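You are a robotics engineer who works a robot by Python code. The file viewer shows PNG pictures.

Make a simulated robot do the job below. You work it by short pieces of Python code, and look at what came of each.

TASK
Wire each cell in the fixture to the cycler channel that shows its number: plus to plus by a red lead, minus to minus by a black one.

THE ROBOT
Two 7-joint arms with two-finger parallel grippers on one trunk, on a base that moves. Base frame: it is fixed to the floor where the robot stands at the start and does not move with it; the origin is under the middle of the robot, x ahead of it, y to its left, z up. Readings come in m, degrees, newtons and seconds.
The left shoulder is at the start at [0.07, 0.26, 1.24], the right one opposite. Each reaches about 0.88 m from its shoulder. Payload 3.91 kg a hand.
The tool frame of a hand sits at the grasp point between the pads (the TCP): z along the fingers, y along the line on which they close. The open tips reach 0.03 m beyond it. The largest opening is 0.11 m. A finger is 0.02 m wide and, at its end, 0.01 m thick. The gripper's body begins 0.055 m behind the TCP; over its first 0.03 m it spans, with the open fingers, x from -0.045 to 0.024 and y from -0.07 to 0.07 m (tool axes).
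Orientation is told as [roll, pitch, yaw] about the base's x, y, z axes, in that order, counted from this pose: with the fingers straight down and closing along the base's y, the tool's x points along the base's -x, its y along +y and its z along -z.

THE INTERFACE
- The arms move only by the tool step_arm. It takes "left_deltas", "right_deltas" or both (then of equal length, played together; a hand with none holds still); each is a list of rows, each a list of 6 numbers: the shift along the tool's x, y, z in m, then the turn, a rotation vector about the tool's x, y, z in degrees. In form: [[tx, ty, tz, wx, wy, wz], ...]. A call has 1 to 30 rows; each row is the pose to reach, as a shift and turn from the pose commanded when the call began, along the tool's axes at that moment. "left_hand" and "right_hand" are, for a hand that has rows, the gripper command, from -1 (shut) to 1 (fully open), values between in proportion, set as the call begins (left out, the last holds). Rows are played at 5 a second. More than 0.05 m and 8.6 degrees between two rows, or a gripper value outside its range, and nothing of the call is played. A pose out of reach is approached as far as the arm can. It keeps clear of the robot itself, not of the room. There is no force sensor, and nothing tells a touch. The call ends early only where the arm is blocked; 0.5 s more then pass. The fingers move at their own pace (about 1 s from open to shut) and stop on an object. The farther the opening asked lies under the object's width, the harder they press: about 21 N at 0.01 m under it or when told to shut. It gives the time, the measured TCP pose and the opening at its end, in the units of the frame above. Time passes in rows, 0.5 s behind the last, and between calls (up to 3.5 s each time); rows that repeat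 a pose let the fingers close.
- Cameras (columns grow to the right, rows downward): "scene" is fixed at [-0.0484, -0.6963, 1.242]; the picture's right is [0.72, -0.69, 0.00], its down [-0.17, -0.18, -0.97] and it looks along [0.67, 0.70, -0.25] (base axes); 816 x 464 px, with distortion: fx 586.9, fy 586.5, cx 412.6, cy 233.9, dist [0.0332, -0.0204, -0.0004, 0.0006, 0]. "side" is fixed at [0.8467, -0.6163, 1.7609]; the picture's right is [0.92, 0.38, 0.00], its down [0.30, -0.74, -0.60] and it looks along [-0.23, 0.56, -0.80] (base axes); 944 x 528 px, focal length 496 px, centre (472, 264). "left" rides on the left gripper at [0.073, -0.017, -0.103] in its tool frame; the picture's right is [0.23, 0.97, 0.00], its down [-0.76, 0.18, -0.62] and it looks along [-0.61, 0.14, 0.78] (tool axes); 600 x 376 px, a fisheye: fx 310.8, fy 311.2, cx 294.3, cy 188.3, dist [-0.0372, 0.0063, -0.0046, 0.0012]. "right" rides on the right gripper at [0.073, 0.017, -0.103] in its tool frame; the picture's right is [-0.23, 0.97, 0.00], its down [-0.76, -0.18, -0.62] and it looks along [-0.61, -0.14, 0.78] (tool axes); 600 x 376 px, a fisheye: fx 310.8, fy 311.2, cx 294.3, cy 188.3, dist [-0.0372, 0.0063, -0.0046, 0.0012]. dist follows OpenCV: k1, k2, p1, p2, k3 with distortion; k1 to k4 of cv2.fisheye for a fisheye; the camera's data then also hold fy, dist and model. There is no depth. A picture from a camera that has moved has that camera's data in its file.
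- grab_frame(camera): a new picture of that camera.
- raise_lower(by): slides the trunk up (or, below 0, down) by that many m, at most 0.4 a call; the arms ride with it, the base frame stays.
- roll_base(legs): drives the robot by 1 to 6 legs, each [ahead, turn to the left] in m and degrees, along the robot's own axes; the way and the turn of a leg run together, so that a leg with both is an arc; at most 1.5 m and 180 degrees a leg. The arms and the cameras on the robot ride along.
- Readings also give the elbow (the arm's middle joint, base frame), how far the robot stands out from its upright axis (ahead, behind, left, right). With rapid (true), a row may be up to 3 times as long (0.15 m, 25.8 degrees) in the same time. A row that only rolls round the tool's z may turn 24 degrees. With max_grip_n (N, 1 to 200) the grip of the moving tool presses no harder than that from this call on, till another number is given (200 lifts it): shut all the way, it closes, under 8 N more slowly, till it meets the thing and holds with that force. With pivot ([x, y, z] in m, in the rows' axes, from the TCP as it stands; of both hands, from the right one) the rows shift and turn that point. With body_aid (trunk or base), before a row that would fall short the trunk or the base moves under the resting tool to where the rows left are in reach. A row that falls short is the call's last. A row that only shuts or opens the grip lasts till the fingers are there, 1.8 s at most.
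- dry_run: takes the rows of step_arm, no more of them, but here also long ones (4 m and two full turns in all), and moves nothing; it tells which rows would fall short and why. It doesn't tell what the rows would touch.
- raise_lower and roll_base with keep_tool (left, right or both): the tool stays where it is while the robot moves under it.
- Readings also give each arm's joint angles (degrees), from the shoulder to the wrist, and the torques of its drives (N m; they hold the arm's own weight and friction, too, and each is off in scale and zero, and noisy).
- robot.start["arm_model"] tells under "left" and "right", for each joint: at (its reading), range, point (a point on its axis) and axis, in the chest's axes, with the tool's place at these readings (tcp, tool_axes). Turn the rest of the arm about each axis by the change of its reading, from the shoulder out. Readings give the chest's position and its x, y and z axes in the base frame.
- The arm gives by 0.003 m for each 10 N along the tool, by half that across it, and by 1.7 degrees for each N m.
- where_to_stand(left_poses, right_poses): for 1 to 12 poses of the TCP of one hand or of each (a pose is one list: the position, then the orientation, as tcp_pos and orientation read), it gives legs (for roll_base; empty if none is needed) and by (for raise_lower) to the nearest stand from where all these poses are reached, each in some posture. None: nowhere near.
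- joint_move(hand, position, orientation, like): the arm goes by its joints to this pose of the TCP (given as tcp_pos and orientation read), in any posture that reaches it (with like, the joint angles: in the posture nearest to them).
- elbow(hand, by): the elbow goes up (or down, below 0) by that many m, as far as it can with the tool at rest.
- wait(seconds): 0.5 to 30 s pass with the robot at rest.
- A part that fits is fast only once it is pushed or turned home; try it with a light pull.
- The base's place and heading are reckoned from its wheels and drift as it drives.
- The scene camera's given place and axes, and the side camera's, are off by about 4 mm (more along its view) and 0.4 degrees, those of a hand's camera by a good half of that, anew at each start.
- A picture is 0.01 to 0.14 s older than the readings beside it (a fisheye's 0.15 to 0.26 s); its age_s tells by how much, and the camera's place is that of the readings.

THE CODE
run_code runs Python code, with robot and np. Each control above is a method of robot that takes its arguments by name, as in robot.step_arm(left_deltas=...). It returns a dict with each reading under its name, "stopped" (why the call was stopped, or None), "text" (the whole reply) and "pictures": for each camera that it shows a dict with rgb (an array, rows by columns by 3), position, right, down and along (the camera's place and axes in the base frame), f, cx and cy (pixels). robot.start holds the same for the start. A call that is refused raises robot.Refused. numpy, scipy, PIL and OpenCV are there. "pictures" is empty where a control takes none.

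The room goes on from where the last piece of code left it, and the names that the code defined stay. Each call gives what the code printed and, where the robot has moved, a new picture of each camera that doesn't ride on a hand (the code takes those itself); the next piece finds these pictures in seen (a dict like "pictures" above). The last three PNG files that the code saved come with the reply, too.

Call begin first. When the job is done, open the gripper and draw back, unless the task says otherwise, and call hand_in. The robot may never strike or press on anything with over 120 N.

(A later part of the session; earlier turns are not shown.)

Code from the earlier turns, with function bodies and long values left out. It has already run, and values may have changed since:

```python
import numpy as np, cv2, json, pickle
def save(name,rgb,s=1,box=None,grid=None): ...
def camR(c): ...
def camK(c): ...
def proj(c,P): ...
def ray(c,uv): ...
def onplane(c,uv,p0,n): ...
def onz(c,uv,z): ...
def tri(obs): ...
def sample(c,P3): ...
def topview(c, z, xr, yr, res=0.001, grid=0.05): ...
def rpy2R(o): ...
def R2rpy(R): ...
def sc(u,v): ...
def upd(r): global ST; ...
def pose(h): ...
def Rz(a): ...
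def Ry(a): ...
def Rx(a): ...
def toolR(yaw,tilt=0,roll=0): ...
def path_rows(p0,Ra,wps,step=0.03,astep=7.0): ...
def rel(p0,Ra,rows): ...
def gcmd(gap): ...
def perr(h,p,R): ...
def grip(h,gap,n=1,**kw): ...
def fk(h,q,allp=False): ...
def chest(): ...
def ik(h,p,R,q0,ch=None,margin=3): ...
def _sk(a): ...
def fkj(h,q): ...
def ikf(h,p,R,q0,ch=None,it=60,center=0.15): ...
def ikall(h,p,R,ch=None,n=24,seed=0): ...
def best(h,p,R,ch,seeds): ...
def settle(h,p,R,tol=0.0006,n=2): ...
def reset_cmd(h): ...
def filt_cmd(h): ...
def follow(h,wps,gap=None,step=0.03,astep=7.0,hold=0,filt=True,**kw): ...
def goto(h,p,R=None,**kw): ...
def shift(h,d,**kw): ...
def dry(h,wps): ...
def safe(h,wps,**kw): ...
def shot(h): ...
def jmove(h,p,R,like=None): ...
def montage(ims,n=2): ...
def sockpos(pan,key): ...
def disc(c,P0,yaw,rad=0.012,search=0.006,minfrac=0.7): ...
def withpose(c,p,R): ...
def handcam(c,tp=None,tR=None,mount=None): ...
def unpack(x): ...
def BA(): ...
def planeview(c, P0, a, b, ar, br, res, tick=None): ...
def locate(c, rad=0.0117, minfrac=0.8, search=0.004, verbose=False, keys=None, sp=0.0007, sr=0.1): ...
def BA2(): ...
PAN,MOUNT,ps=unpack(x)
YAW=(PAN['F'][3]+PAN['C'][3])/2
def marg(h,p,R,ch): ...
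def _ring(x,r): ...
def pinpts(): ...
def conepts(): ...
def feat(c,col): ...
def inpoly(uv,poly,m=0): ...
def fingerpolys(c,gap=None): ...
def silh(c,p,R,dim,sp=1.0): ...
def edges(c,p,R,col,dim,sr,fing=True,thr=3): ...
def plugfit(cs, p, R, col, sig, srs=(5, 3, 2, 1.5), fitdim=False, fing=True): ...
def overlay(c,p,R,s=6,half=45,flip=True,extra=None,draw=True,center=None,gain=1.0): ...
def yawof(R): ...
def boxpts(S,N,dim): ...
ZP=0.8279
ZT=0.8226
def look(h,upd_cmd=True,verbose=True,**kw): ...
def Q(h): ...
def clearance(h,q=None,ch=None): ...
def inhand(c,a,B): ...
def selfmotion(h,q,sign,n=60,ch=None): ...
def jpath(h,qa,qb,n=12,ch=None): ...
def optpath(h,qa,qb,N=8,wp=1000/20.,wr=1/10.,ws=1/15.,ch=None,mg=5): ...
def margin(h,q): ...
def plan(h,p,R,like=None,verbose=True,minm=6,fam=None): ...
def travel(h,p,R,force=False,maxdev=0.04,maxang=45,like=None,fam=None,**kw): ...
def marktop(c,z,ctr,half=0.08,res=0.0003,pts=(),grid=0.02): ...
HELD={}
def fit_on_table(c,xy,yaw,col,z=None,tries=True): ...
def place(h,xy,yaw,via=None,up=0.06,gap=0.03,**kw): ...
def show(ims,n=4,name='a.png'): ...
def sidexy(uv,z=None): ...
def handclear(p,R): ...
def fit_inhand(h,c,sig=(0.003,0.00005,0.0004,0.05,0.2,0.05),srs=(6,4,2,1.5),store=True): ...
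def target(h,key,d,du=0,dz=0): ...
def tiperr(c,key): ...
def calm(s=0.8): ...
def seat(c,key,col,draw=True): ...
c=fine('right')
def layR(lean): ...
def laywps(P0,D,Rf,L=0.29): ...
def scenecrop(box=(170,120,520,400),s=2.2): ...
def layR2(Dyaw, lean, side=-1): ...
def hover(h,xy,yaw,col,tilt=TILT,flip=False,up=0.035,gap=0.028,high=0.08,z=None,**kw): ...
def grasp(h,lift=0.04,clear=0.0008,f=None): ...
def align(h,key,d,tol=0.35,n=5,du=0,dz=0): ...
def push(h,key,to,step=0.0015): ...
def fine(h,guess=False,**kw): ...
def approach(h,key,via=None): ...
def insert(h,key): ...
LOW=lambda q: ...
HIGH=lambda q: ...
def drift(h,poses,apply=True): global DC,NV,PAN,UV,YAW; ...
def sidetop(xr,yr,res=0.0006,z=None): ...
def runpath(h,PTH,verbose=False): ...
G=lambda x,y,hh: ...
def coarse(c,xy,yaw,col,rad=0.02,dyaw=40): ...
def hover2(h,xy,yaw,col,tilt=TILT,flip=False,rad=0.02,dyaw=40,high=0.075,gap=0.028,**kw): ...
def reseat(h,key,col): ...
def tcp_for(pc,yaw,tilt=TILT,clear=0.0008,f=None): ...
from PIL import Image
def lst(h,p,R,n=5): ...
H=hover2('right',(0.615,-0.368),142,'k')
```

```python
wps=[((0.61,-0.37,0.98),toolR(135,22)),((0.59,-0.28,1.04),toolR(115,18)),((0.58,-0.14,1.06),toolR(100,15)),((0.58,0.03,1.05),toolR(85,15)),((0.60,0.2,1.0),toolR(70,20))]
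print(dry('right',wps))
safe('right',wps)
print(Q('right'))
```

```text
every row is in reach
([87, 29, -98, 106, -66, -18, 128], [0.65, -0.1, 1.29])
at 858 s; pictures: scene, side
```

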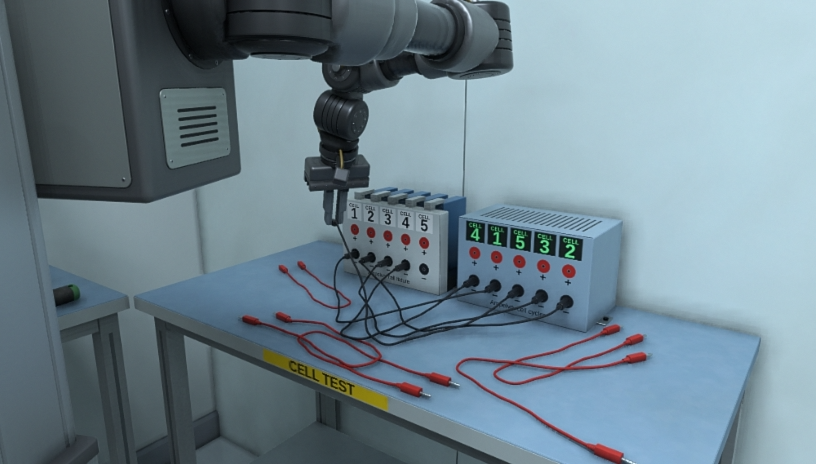

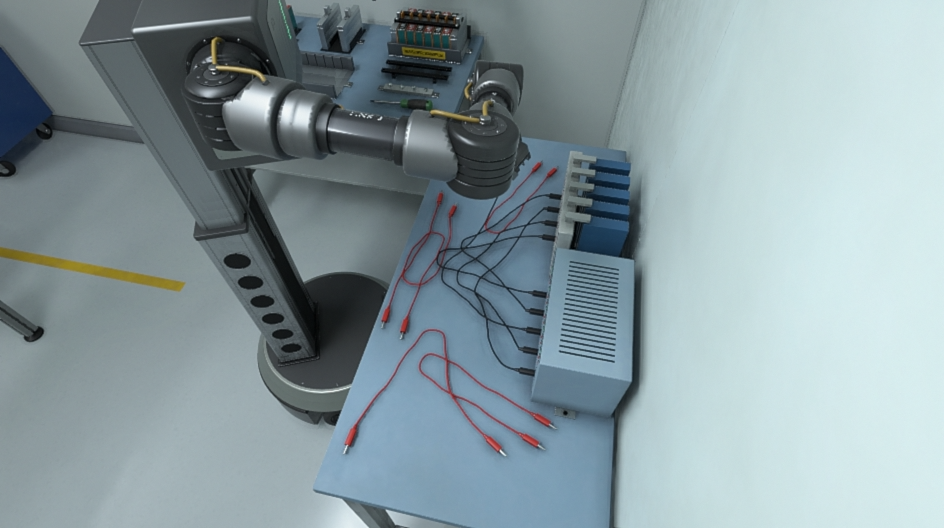

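```python
p,R=target('right',('F',4,0),0.0); lst('right',p,R)
safe('right',[((0.63,0.13,0.99),toolR(50,25))])
travel('right',np.array((0.65,0.09,0.965)),toolR(YAW+5,28),force=True,fam=LOW,maxdev=0.05)
print(Q('right'))
approach('right',('F',4,0))
show(HELD['right']['ims'],name='b.png')
```

```text
[array([ 19.22,  12.67, -19.16,  98.14,  16.8 , -93.94,  25.72]), 21.06, array([ 0.44, -0.14,  0.98])]
    [array([ 19.31,   7.98,  -3.  ,  97.12, -33.45, -94.28,  59.41]), 20.72, array([ 0.43, -0.12,  0.97])]
    [array([ 67.25,  34.83, -87.39,  91.66, -73.46, -43.3 , 165.99]), 6.01, array([ 0.63, -0.15,  1.19])]
    [array([  94.79,   21.86, -141.05,   96.16,  -43.69,  -25.1 , -172.  ]), 0.0, array([ 0.64, -0.06,  1.32])]
plan right [  19.   20.  -29.  117.   22. -106.   28.] dev 0.019 ang 25 clear 0.089 margin 9 zmin 0.965 n 4
joint move refused at 2 [ 23.  32. -45. 120.   0. -95.  61.] ([36, 45, -58, 123, -34, -74, 99], [0.57, -0.27, 1.09])
([20, 20, -29, 117, 22, -107, 28], [0.46, -0.18, 0.98])
in hand [-0.5807 -0.0238 28.0546] {'n': 37, 'med': 0.4, 'd': array([-0.24, -0.01, -0.28, -0.  ,  0.12,  0.01])} ([19, 14, -23, 100, 23, -96, 23], [0.44, -0.15, 0.97]) 0.074
  align [-2.47 -0.13  0.69] [-0.07 -0.32  0.1 ] 12 0.05
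at 870 s; pictures: scene, side, b.png
```

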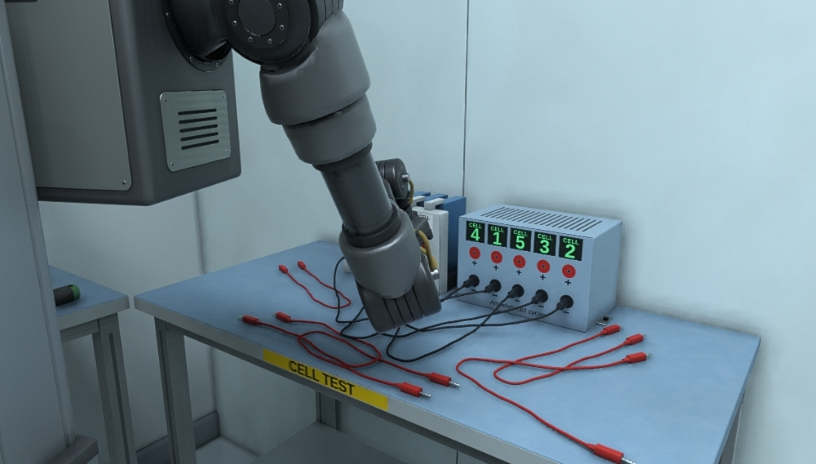

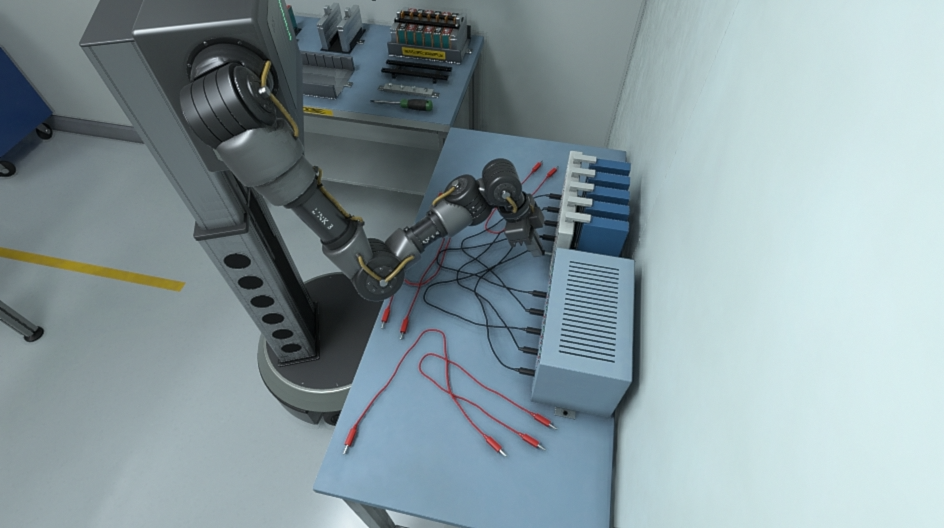

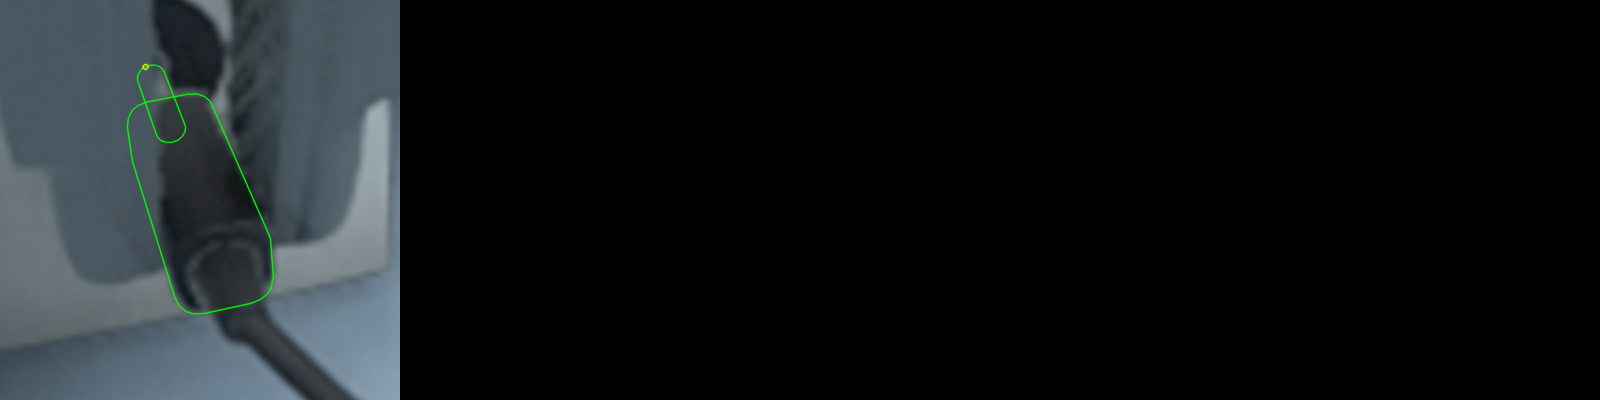

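```python
insert('right',('F',4,0))
print(pose('right')[0])
```

```text
cmd 4.0 is [4.08 0.22 0.98] n 13 slip [ 0.24 -0.07] t6 0.71 gap 0.0112
  cmd 11.0 is [9.81 0.19 0.95] n 12 slip [ 0.02 -0.14] t6 0.94 gap 0.0112
  cmd 21.0 is [16.06  0.33  0.9 ] n 12 slip [0.51 0.11] t6 2.23 gap 0.0112
  cmd 23.5 is [16.14  0.42  0.67] n 12 slip [0.46 0.09] t6 2.92 gap 0.0112
  cmd 13.9 is [16.08  0.41  0.74] n 12 slip [0.45 0.07] t6 0.04 gap 0.0112
  cmd 20.6 is [16.16  0.39  0.71] n 12 slip [0.4  0.06] t6 1.96 gap 0.0112
  home at 16.1, the pull moved it 0.06, tcp 28.2 from the panel
  seat [ 1.08 -0.03 -0.02 -2.9   0.25 -0.6 ] 70 0.2
[0.6869 0.0965 0.9523]
at 886 s; pictures: scene, side, a.png
```

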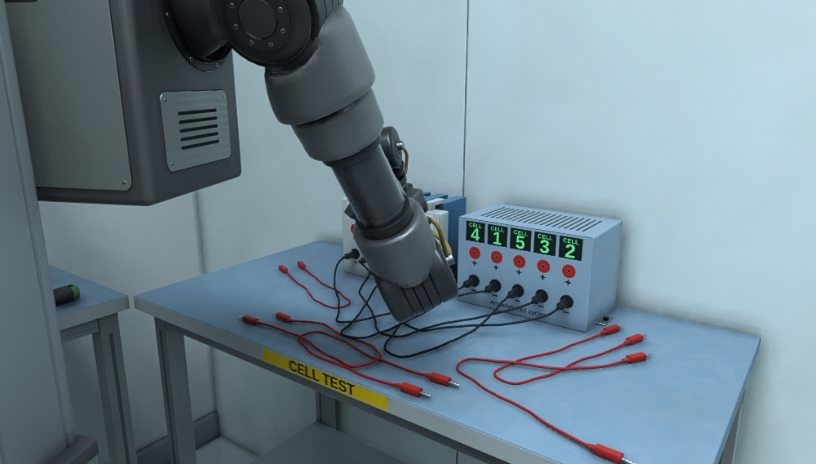

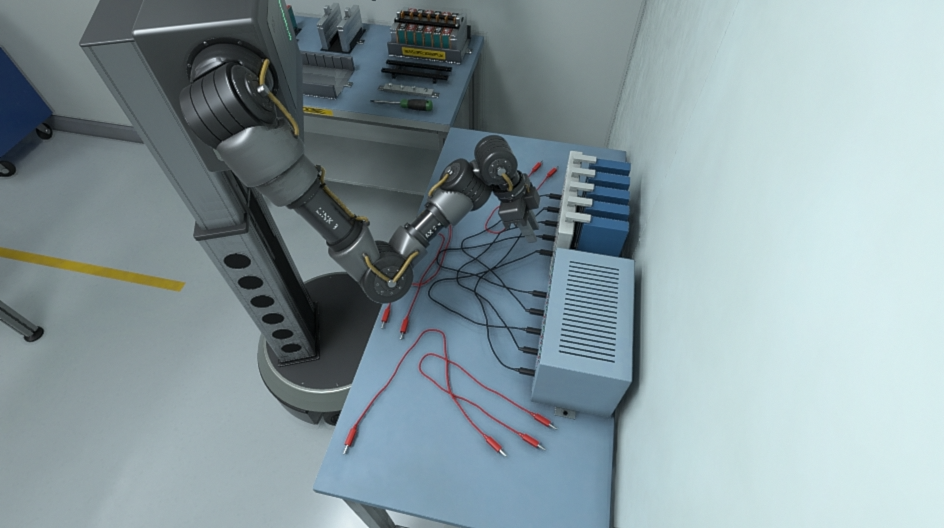

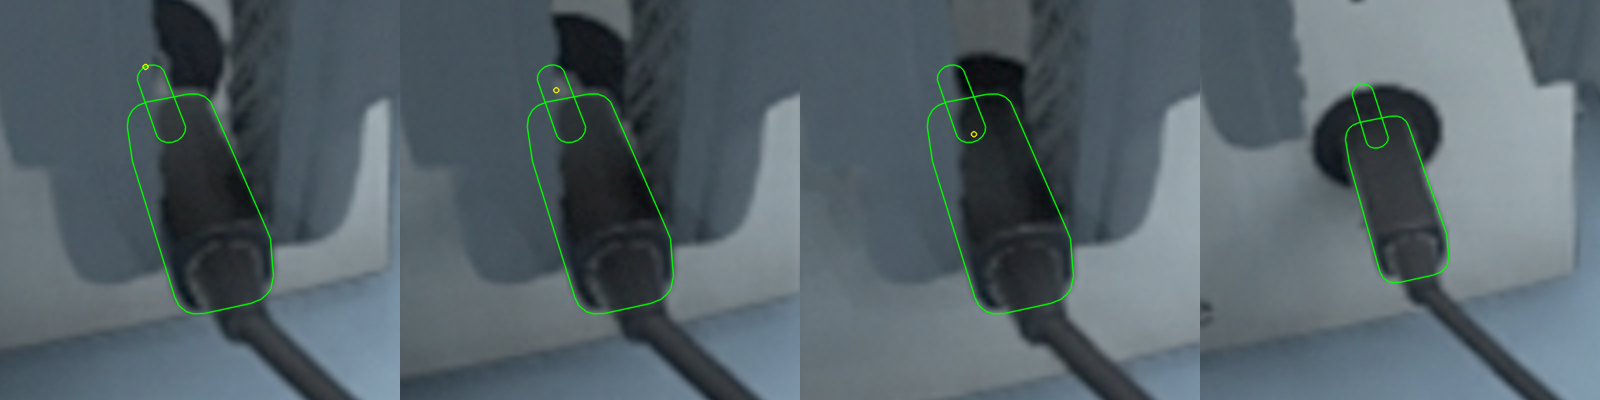

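```python
safe('right',[((0.67,0.03,0.97),toolR(25,30))],gap=0.06)
travel('right',np.array((0.56,0.05,0.99)),toolR(85,10),force=True,fam=HIGH,maxdev=0.06)
calm()
c=shot('right')
Image.fromarray(topview(c,ZT+0.003,(0.38,0.75),(-0.2,0.3),0.0005)).save('a.png')
Image.fromarray(c['rgb']).resize((1200,752)).save('b.png')
```

```text
Traceback (most recent call last):
  File "code112", line 1, in <module>
    safe('right',[((0.67,0.03,0.97),toolR(25,30))],gap=0.06)
    ~~~~^^^^^^^^^^^^^^^^^^^^^^^^^^^^^^^^^^^^^^^^^^^^^^^^^^^^
RuntimeError: right hand would fall short: row 1 (row 1: the arm would meet the robot's body; short by 0.007 m and 2.0 degrees; another posture of the arm reaches the last pose; with body_aid the robot looks for a place from which the rows are in reach)
at 886 s; pictures: scene, side
```

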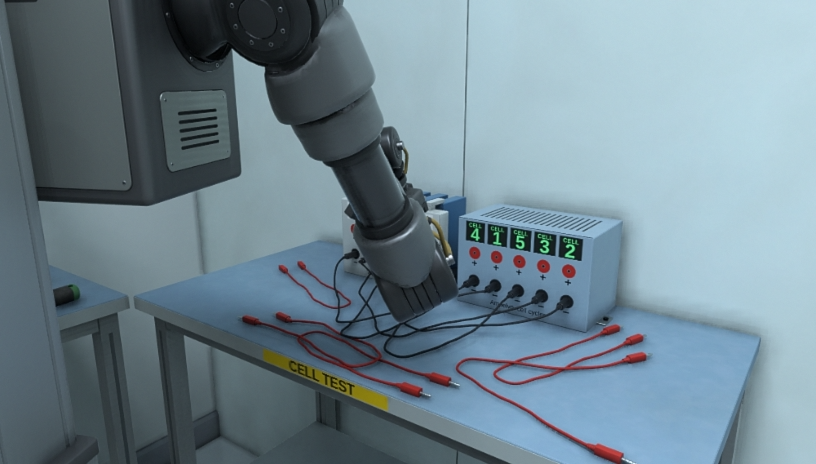

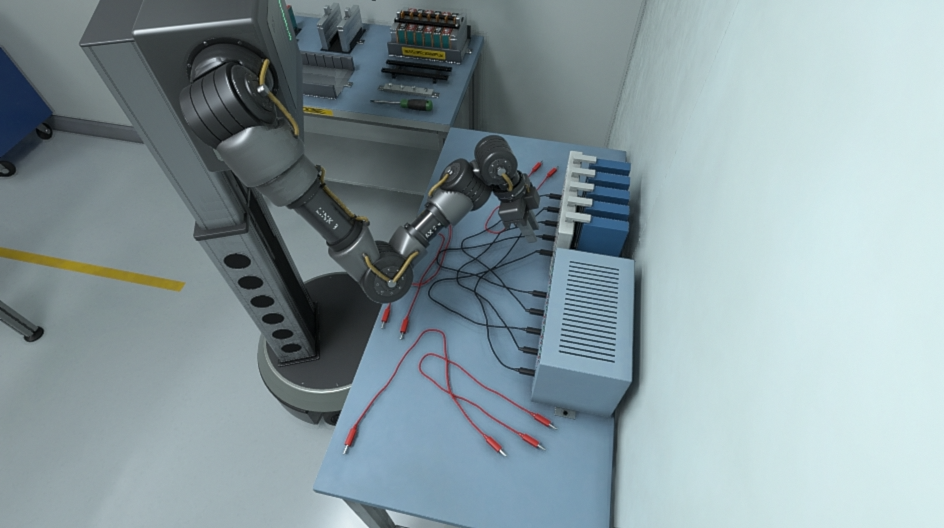

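```python
grip('right',0.06)
travel('right',np.array((0.58,0.08,0.99)),toolR(80,12),force=True,fam=HIGH,maxdev=0.06)
calm()
c=shot('right')
Image.fromarray(topview(c,ZT+0.003,(0.38,0.75),(-0.2,0.3),0.0005)).save('a.png')
Image.fromarray(c['rgb']).resize((1200,752)).save('b.png')
```

```text
plan right [  97.   40. -116.  121.  -59.  -13.  123.] dev 0.042 ang 34 clear 0.109 margin 23 zmin 0.952 n 3
at 893 s; pictures: scene, side, a.png, b.png
```

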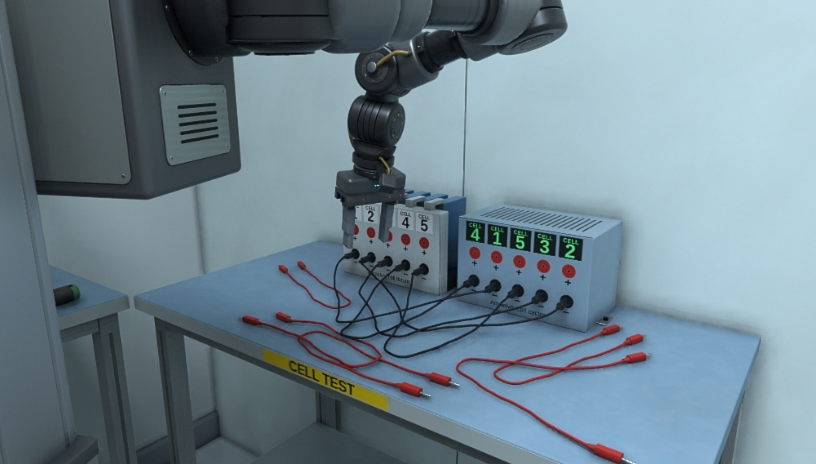

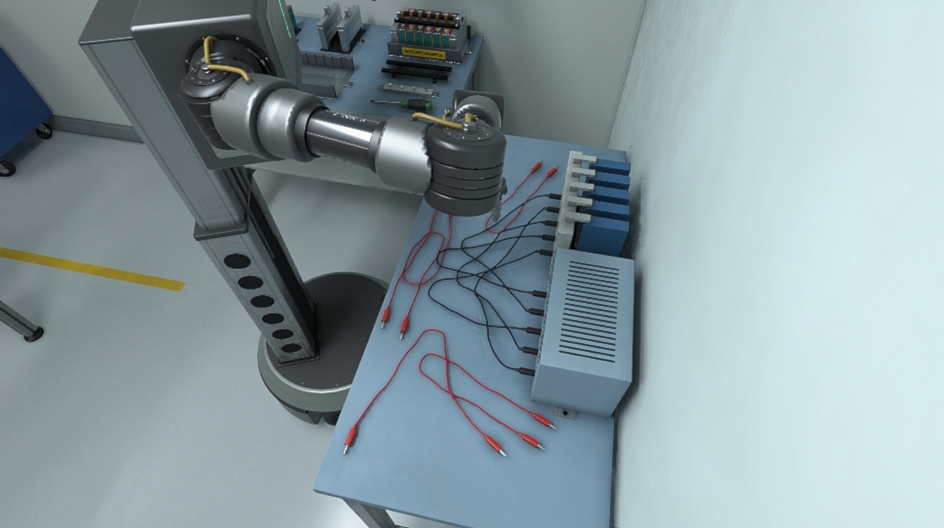

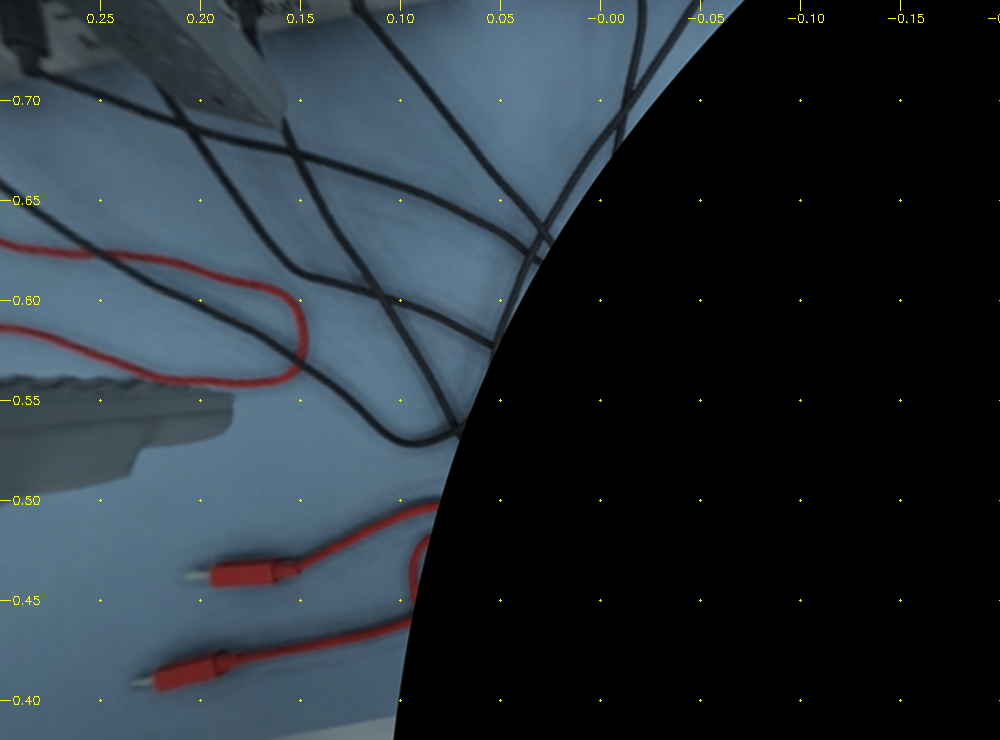

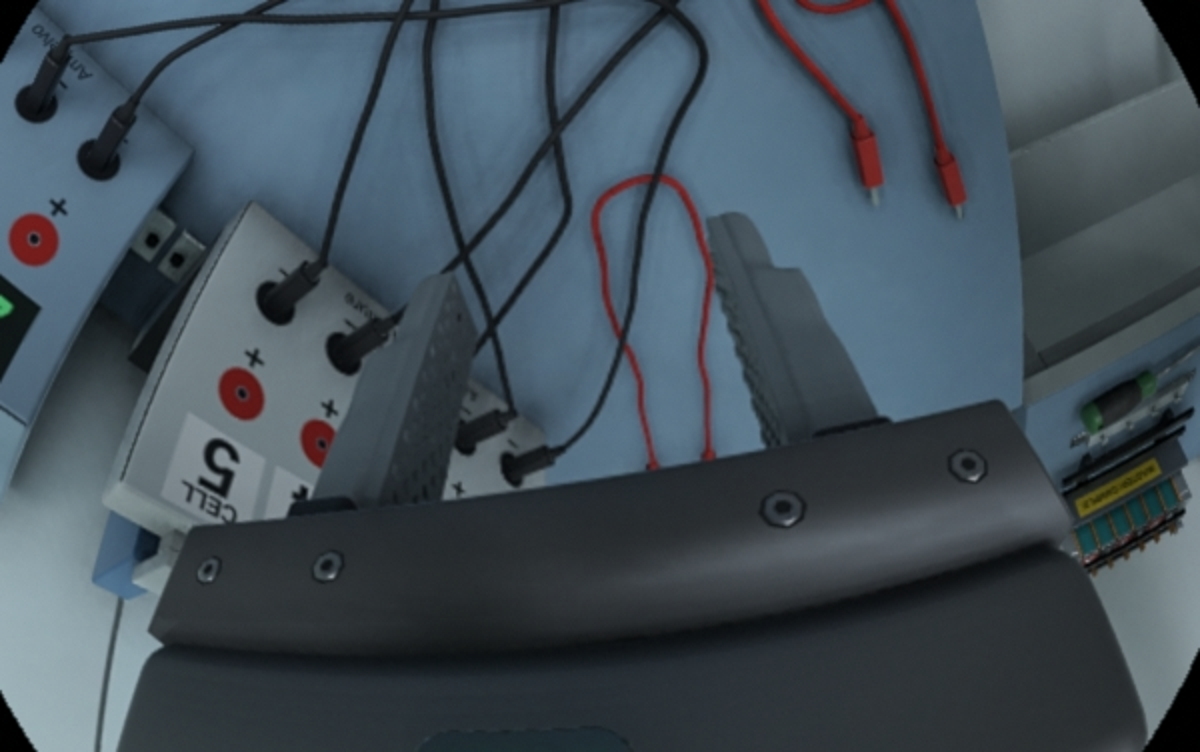

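```python
safe('right',[((0.52,-0.07,0.97),toolR(90,10))],gap=0.08)
calm()
c=shot('right')
Image.fromarray(topview(c,ZT+0.003,(0.38,0.7),(-0.24,0.24),0.0004)).save('a.png')
Image.fromarray(c['rgb']).resize((1200,752)).save('b.png')
```

```text
at 895 s; pictures: scene, side, a.png, b.png
```

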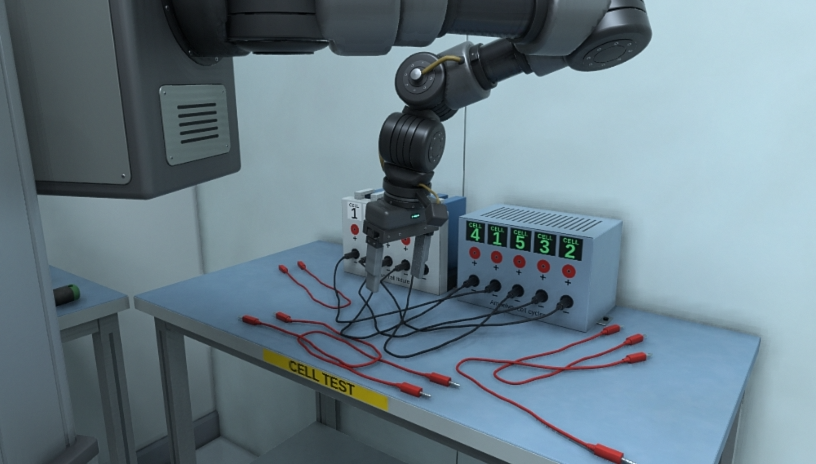

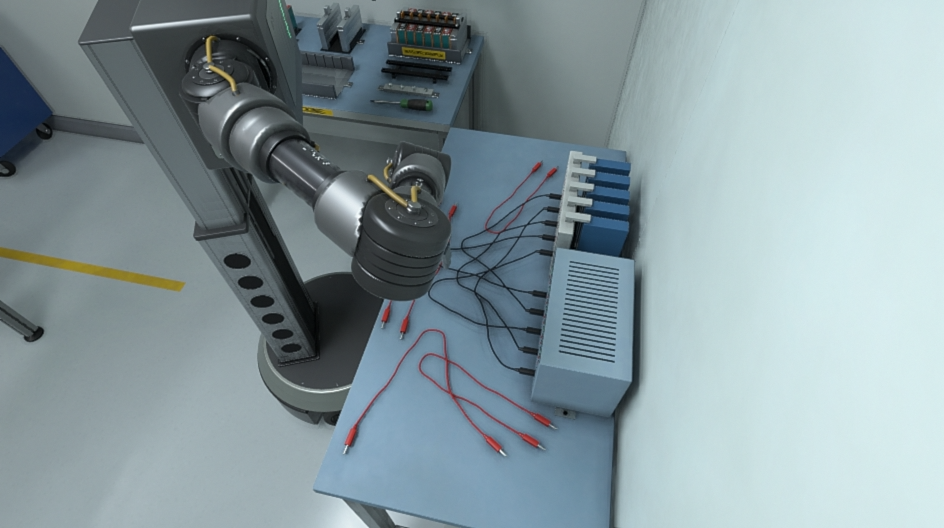

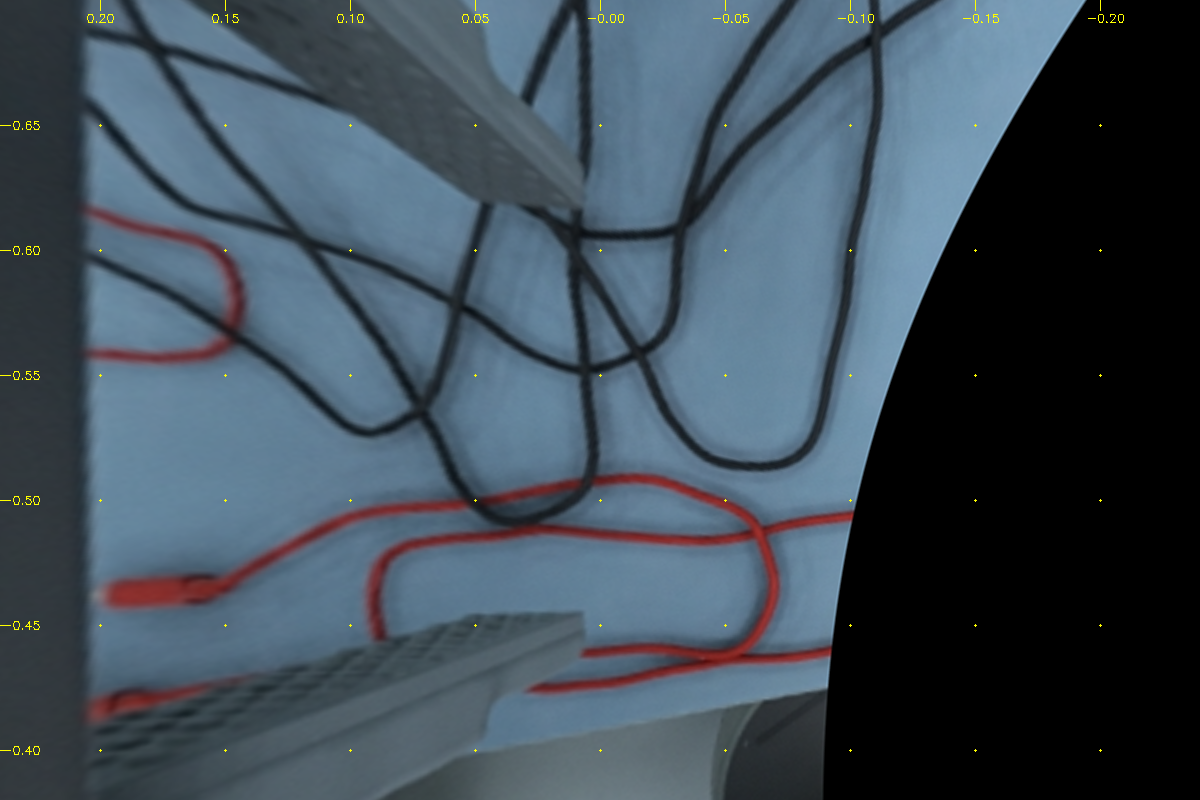

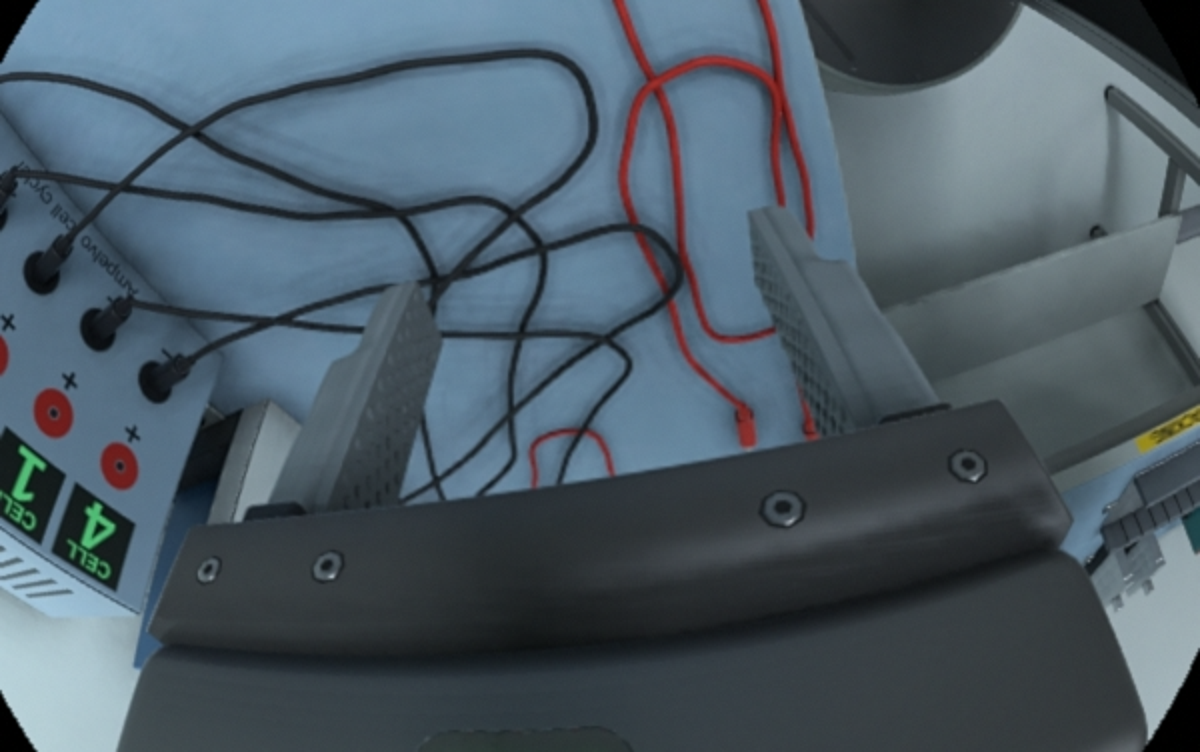

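```python
for xy,yaw in [((0.462,0.178),92),((0.414,0.205),103),((0.458,-0.165),-78),((0.507,-0.17),-78),((0.525,-0.42),-85),((0.775,-0.33),-17),((0.835,-0.295),-9),((0.657,0.418),77),((0.612,0.42),77)]:
    p,R=tcp_for(np.array([xy[0],xy[1],ZP]),yaw,25)
    print(xy,yaw); lst('right',p,R,3)
for p in [(0.42,0.17,0.92),(0.40,0.15,1.0),(0.45,0.15,1.06)]:
    print(p); lst('right',p,toolR(92,20),2)
```

```text
(0.462, 0.178) 92
    [array([  65.88,   28.82, -108.47,  111.74,  -39.8 ,  -37.5 ,   97.35]), 32.26, array([ 0.62, -0.12,  1.17])]
    [array([ 49.47,  30.94, -83.16, 110.67, -55.81, -41.73,  89.39]), 28.19, array([ 0.59, -0.16,  1.1 ])]
    [array([ -0.93, -10.94, -19.23, 111.15,  49.24, -96.41, -87.39]), 12.06, array([ 0.25, -0.09,  0.95])]
(0.414, 0.205) 103
    [array([  66.29,   22.01, -109.37,  110.24,  -41.17,  -35.16,   92.96]), 33.76, array([ 0.61, -0.08,  1.16])]
    [array([ -1.68, -11.97, -25.42, 109.84,  47.3 , -97.55, -90.13]), 11.03, array([ 0.24, -0.09,  0.95])]
    [array([ -6.46, -20.12, -10.1 , 111.41,   9.33, -95.92, -70.82]), 2.88, array([ 0.19, -0.07,  0.97])]
(0.458, -0.165) -78
    [array([  73.93,   26.67, -138.62,  129.83,  -75.92,  -30.45,  -47.75]), 8.08, array([ 0.63, -0.11,  1.2 ])]
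(0.507, -0.17) -78
    [array([  76.64,   35.07, -135.58,  124.13,  -74.95,  -28.09,  -62.58]), 9.05, array([ 0.64, -0.16,  1.22])]
(0.525, -0.42) -85
    [array([ 61.06,  10.08, 122.22, 116.7 ,  48.35, -37.82, -81.86]), 24.78, array([ 0.59, -0.07,  1.13])]
    [array([  26.97,   86.11,  -84.71,  116.04,  -60.03,  -40.19, -119.77]), 23.97, array([ 0.52, -0.46,  1.27])]
    [array([   2.33,   85.57,  -57.97,  115.89,  -62.32,  -40.72, -120.47]), 21.68, array([ 0.51, -0.47,  1.27])]
(0.775, -0.33) -17
    [array([  4.11,  75.82, -33.36,  89.71, -43.16, -33.17, 135.86]), 36.14, array([ 0.51, -0.45,  1.21])]
    [array([  6.65,  15.45,  54.73,  90.99, -31.6 , -81.14,  29.24]), 33.86, array([ 0.4 , -0.24,  0.97])]
    [array([ 13.2 ,  10.12,  50.03,  91.29,  28.32, -81.38, -28.17]), 33.12, array([ 0.41, -0.19,  0.97])]
(0.835, -0.295) -9
    [array([ 13.39,  19.47,  47.55,  80.11, -24.01, -77.44,  19.09]), 37.56, array([ 0.44, -0.23,  0.99])]
    [array([ 17.48,  14.55,  48.27,  81.2 ,   5.29, -78.58, -11.73]), 36.42, array([ 0.45, -0.19,  0.98])]
    [array([  9.51,  28.81,  40.21,  76.39, -48.8 , -70.95,  51.88]), 35.2, array([ 0.45, -0.29,  1.01])]
(0.657, 0.418) 77
    [array([ 52.96, -13.84,  -9.54,  22.6 , -16.28, -52.81, -10.  ]), 9.16, array([0.48, 0.09, 1.12])]
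    [array([  70.5 ,  -15.22, -143.07,   15.47,  -23.98,   27.96,  116.17]), 3.93, array([0.48, 0.12, 1.18])]
    [array([ 56.19, -22.56,  22.07,  18.2 ,  22.15, -48.67, -61.03]), 0.44, array([0.45, 0.12, 1.15])]
(0.612, 0.42) 77
    [array([ 66.33,  -8.53, -88.1 ,  26.88, -46.01,  -9.79,  75.3 ]), 14.47, array([0.5 , 0.09, 1.17])]
    [array([ 49.79,  -9.44, -29.97,  34.66, -35.85, -51.21,  23.14]), 13.56, array([0.48, 0.06, 1.1 ])]
    [array([ 41.85, -16.6 , -10.16,  42.44, -10.42, -63.3 , -13.82]), 6.4, array([0.43, 0.07, 1.07])]
(0.42, 0.17, 0.92)
    [array([  81.02,   17.34, -114.87,  122.96,  -54.28,  -35.71,  128.94]), 21.04, array([ 0.62, -0.03,  1.25])]
    [array([   7.67,    4.73,  -43.12,  123.37,   40.04, -110.39,  -48.55]), 4.61, array([ 0.34, -0.14,  0.95])]
(0.4, 0.15, 1.0)
    [array([  98.25,   11.38, -120.01,  136.92,  -53.64,  -31.92,  149.2 ]), 7.08, array([0.61, 0.  , 1.36])]
(0.45, 0.15, 1.06)
    [array([ 106.86,   21.45, -115.69,  136.35,  -53.19,  -18.58,  141.8 ]), 7.65, array([ 0.63, -0.06,  1.41])]
at 895 s; pictures: none, as the robot has not moved
```

```python
for P_ in 'CF':
    for i in range(5):
        s=sockpos(PAN,(P_,i,1))
        p=s+np.array([np.cos(np.radians(YAW)),np.sin(np.radians(YAW)),0])*(-0.05)+np.array([0,0,0.0236])
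        sol=ikall('right',p,toolR(YAW,25))
        hi=[x[1] for x in sol if x[2][2]>1.15 and x[0][2]<0]; lo=[x[1] for x in sol if x[2][2]<1.08]
        print(P_,i,np.round(s,3),'HIGH',np.round(max(hi),1) if hi else None,'LOW',np.round(max(lo),1) if lo else None)
safe('right',[((0.48,0.1,0.96),toolR(92,20))],gap=0.028)
H=hover2('right',(0.462,0.178),92,'r')
grasp('right',lift=0.03)
show(H['ims'],name='b.png')
```

```text
C 0 [ 0.77  -0.006  0.927] HIGH 4.6 LOW 12.3
C 1 [ 0.778 -0.051  0.927] HIGH 11.6 LOW 12.6
C 2 [ 0.787 -0.096  0.927] HIGH 19.7 LOW 12.7
C 3 [ 0.795 -0.142  0.927] HIGH 28.3 LOW 12.5
C 4 [ 0.804 -0.187  0.927] HIGH 35.0 LOW 12.2
F 0 [0.714 0.289 0.927] HIGH 5.6 LOW 17.5
F 1 [0.722 0.244 0.927] HIGH 6.0 LOW 15.1
F 2 [0.731 0.199 0.927] HIGH 5.3 LOW 13.5
F 3 [0.739 0.153 0.927] HIGH 3.6 LOW 12.7
F 4 [0.748 0.108 0.927] HIGH 0.7 LOW 12.0
coarse 99 [0.463 0.179] 92
locate right 4 [ 0.3  -0.06 -0.39  0.07  0.04  0.01] 0.041310780546282885
plug [0.463  0.1776] 93.6 {'n': 121, 'med': 0.28, 'd': array([-1.38,  0.05, -0.02, -0.03,  0.02,  1.64]), 'frac': 0.86} ([74, 28, -112, 116, -42, -36, 106], [0.64, -0.1, 1.21]) 0.176
grasp: table [-0.2193  0.     28.904 ] n 2 fit [-2.091  -0.0481 28.441 ] {'n': 31, 'med': 0.07, 'd': array([ 1.5 , -0.05,  1.21, -0.  ,  0.03,  0.01])} gap 0.011 0.011
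at 906 s; pictures: scene, side, b.png
```

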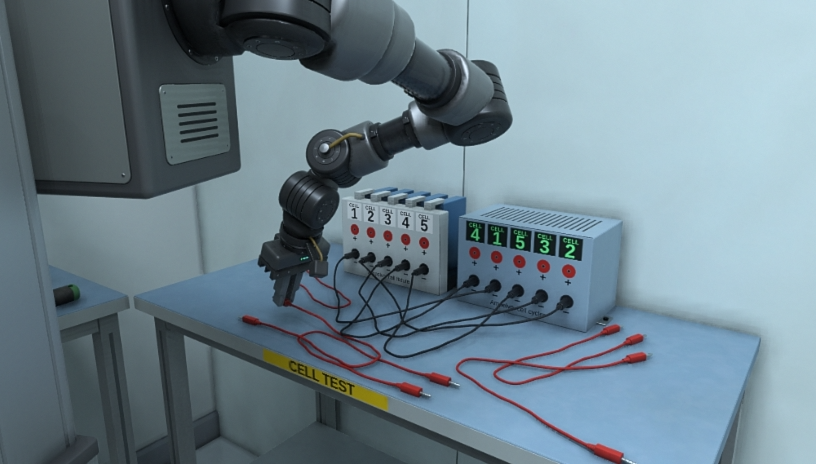

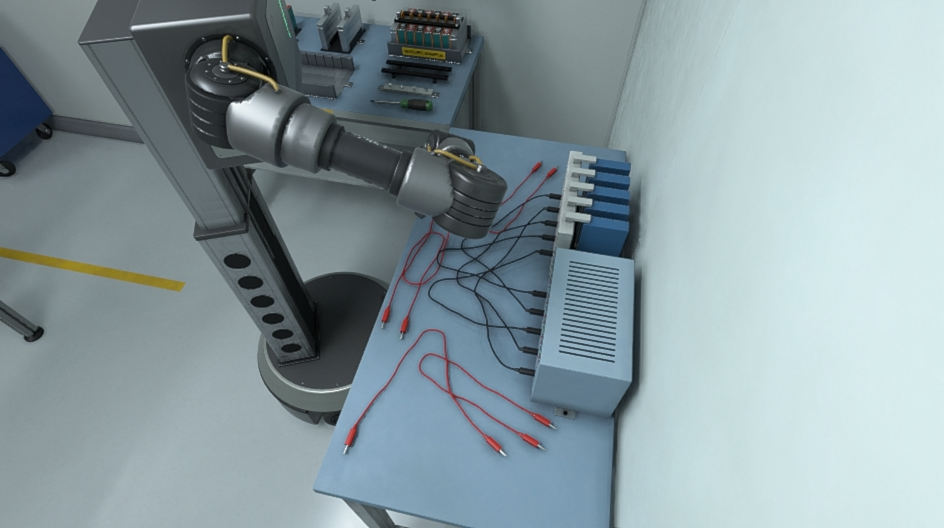

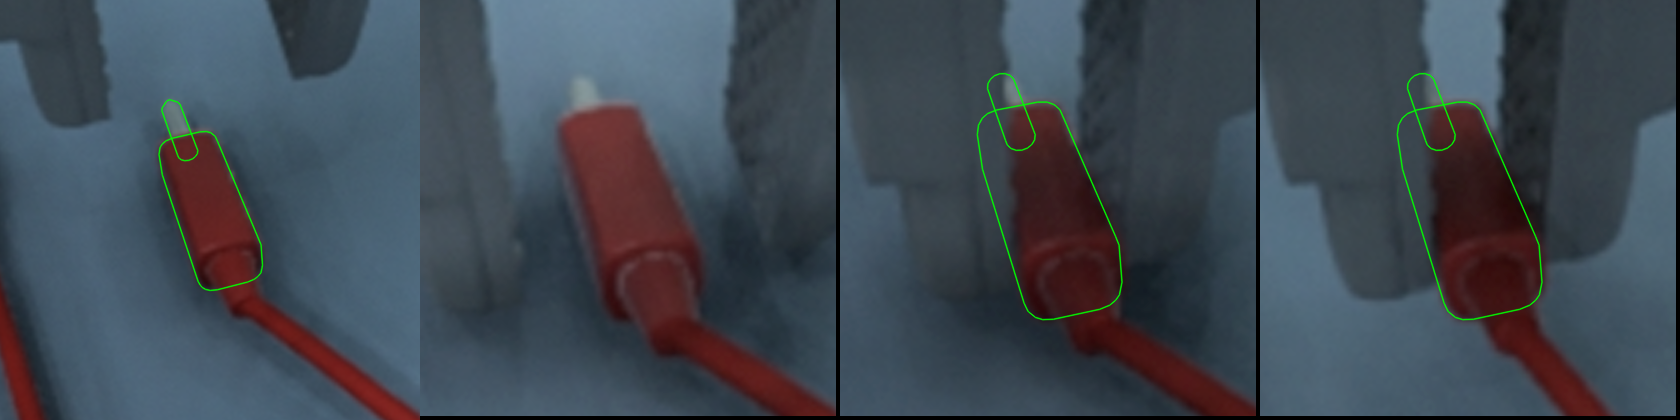

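```python
wps=[((0.43,0.22,0.90),toolR(95,25)),((0.42,0.27,0.96),toolR(92,22))]
print(dry('right',wps))
safe('right',wps)
print(Q('right'))
calm()
Image.fromarray(scenecrop((220,230,520,420),3.5)).save('a.png')
```

```text
every row is in reach
([83, 8, -105, 109, -59, -26, 128], [0.6, 0.02, 1.27])
at 909 s; pictures: scene, side, a.png
```

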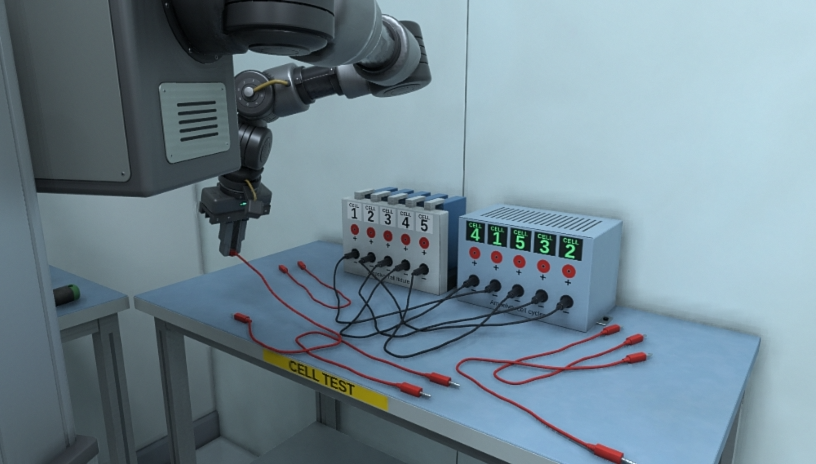

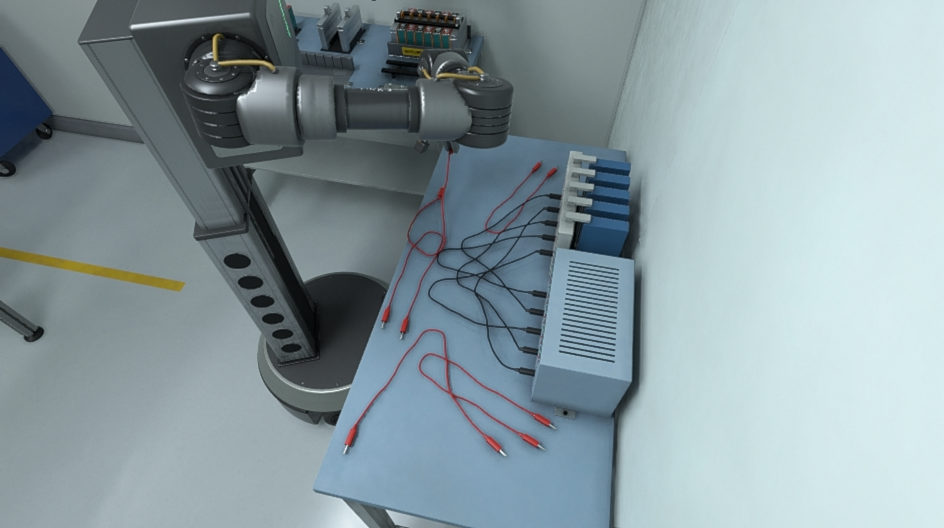

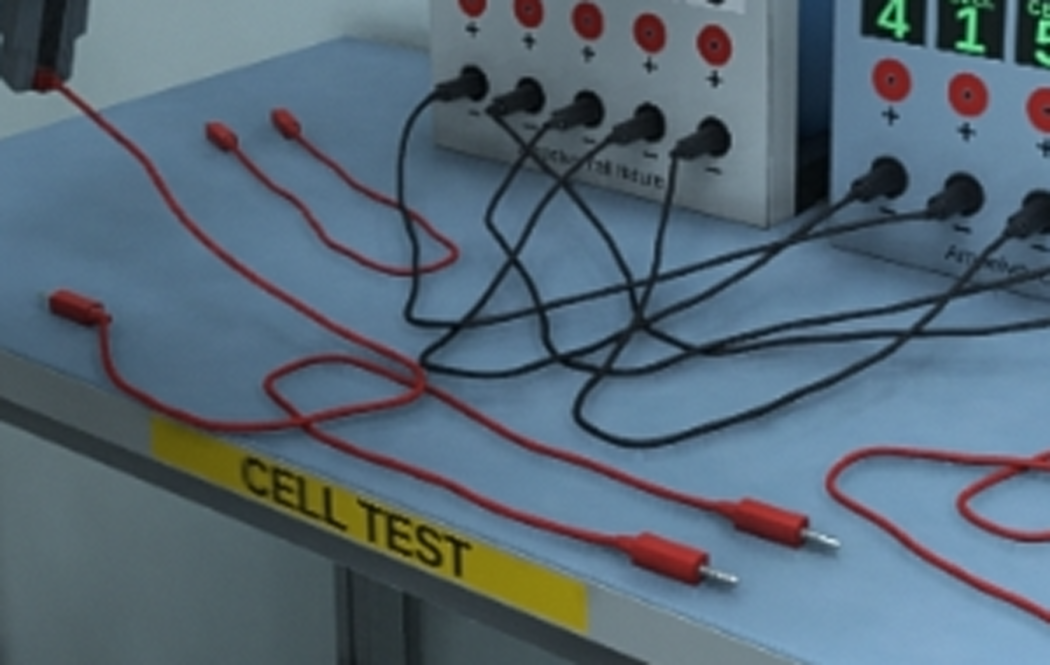

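```python
wps=[((0.49,0.24,1.02),toolR(85,22)),((0.58,0.14,1.04),toolR(65,22)),((0.64,0.05,1.01),toolR(48,25))]
print(dry('right',wps))
safe('right',wps)
print(Q('right'))
calm()
Image.fromarray(scenecrop((220,230,520,420),3.5)).save('a.png')
lst('right',(0.68,-0.02,0.975),toolR(YAW+5,30))
```

```text
every row is in reach
([91, 51, -106, 125, -64, -29, 146], [0.65, -0.25, 1.32])
    [array([   7.59,    8.03,    7.74,  124.3 ,    2.56, -103.56,   10.25]), 11.44, array([ 0.38, -0.17,  0.95])]
    [array([   8.78,   23.61,  -12.64,  123.97,   34.54, -104.29,    3.37]), 10.71, array([ 0.43, -0.24,  0.98])]
    [array([ 100.5 ,  -21.16,  133.43,  123.83,   41.05,  -40.76, -160.42]), 1.84, array([0.5 , 0.13, 1.36])]
at 913 s; pictures: scene, side, a.png
```

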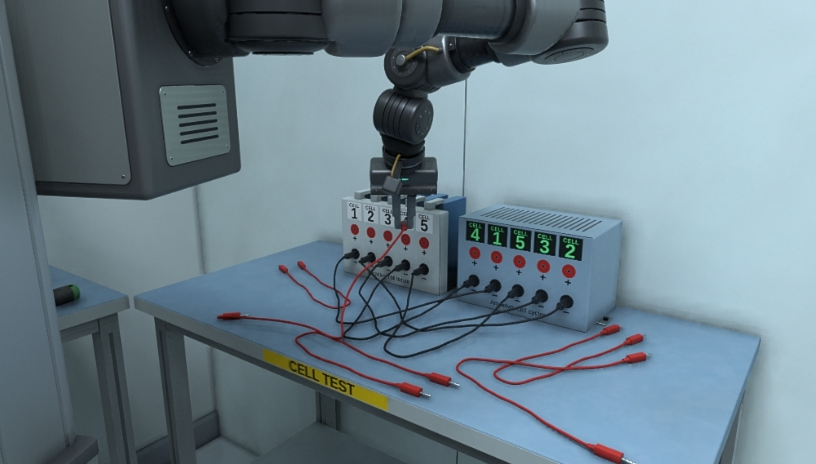

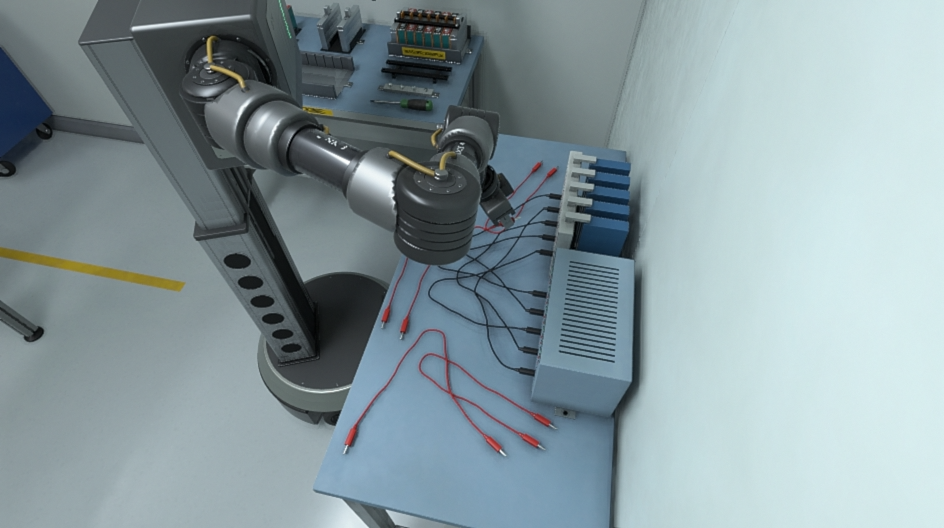

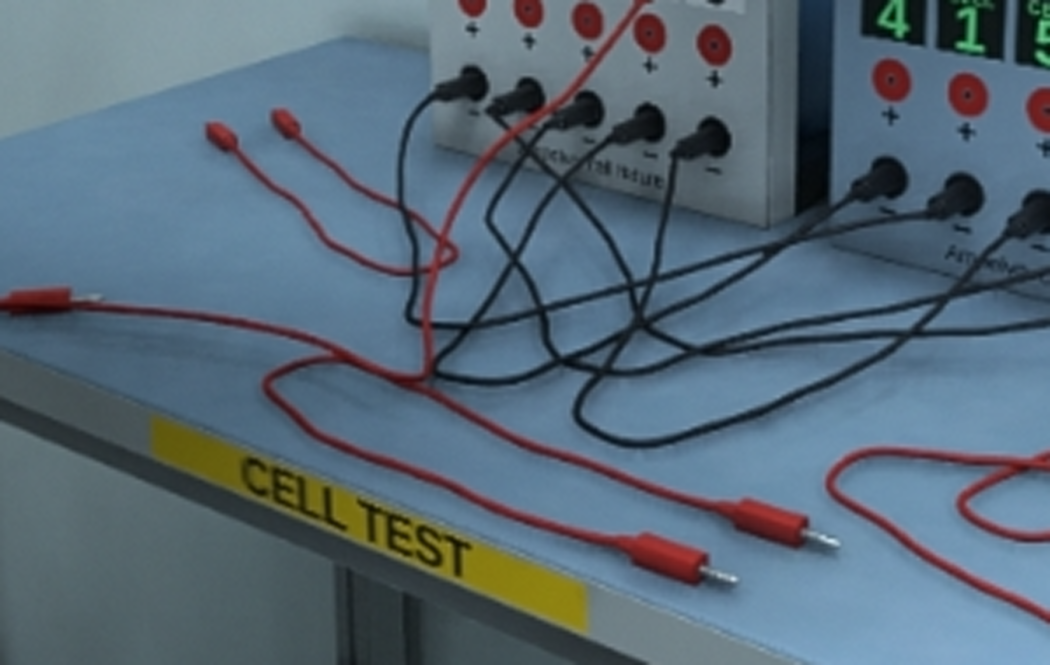

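```python
safe('right',[((0.67,0.0,0.99),toolR(42,27))])
travel('right',np.array((0.685,-0.02,0.975)),toolR(YAW+5,30),force=True,fam=LOW,maxdev=0.04)
print(Q('right'))
calm()
Image.fromarray(scenecrop((200,230,500,420),3.5)).save('a.png')
```

```text
plan right [   9.   23.  -11.  123.   34. -104.    2.] dev 0.021 ang 24 clear 0.082 margin 11 zmin 0.974 n 4
joint move refused at 2 [ 13.  42. -35. 126.  17. -94.  42.] ([27, 60, -55, 128, -18, -74, 89], [0.55, -0.37, 1.14])
([9, 22, -10, 123, 32, -104, 3], [0.42, -0.23, 0.97])
at 923 s; pictures: scene, side, a.png
```

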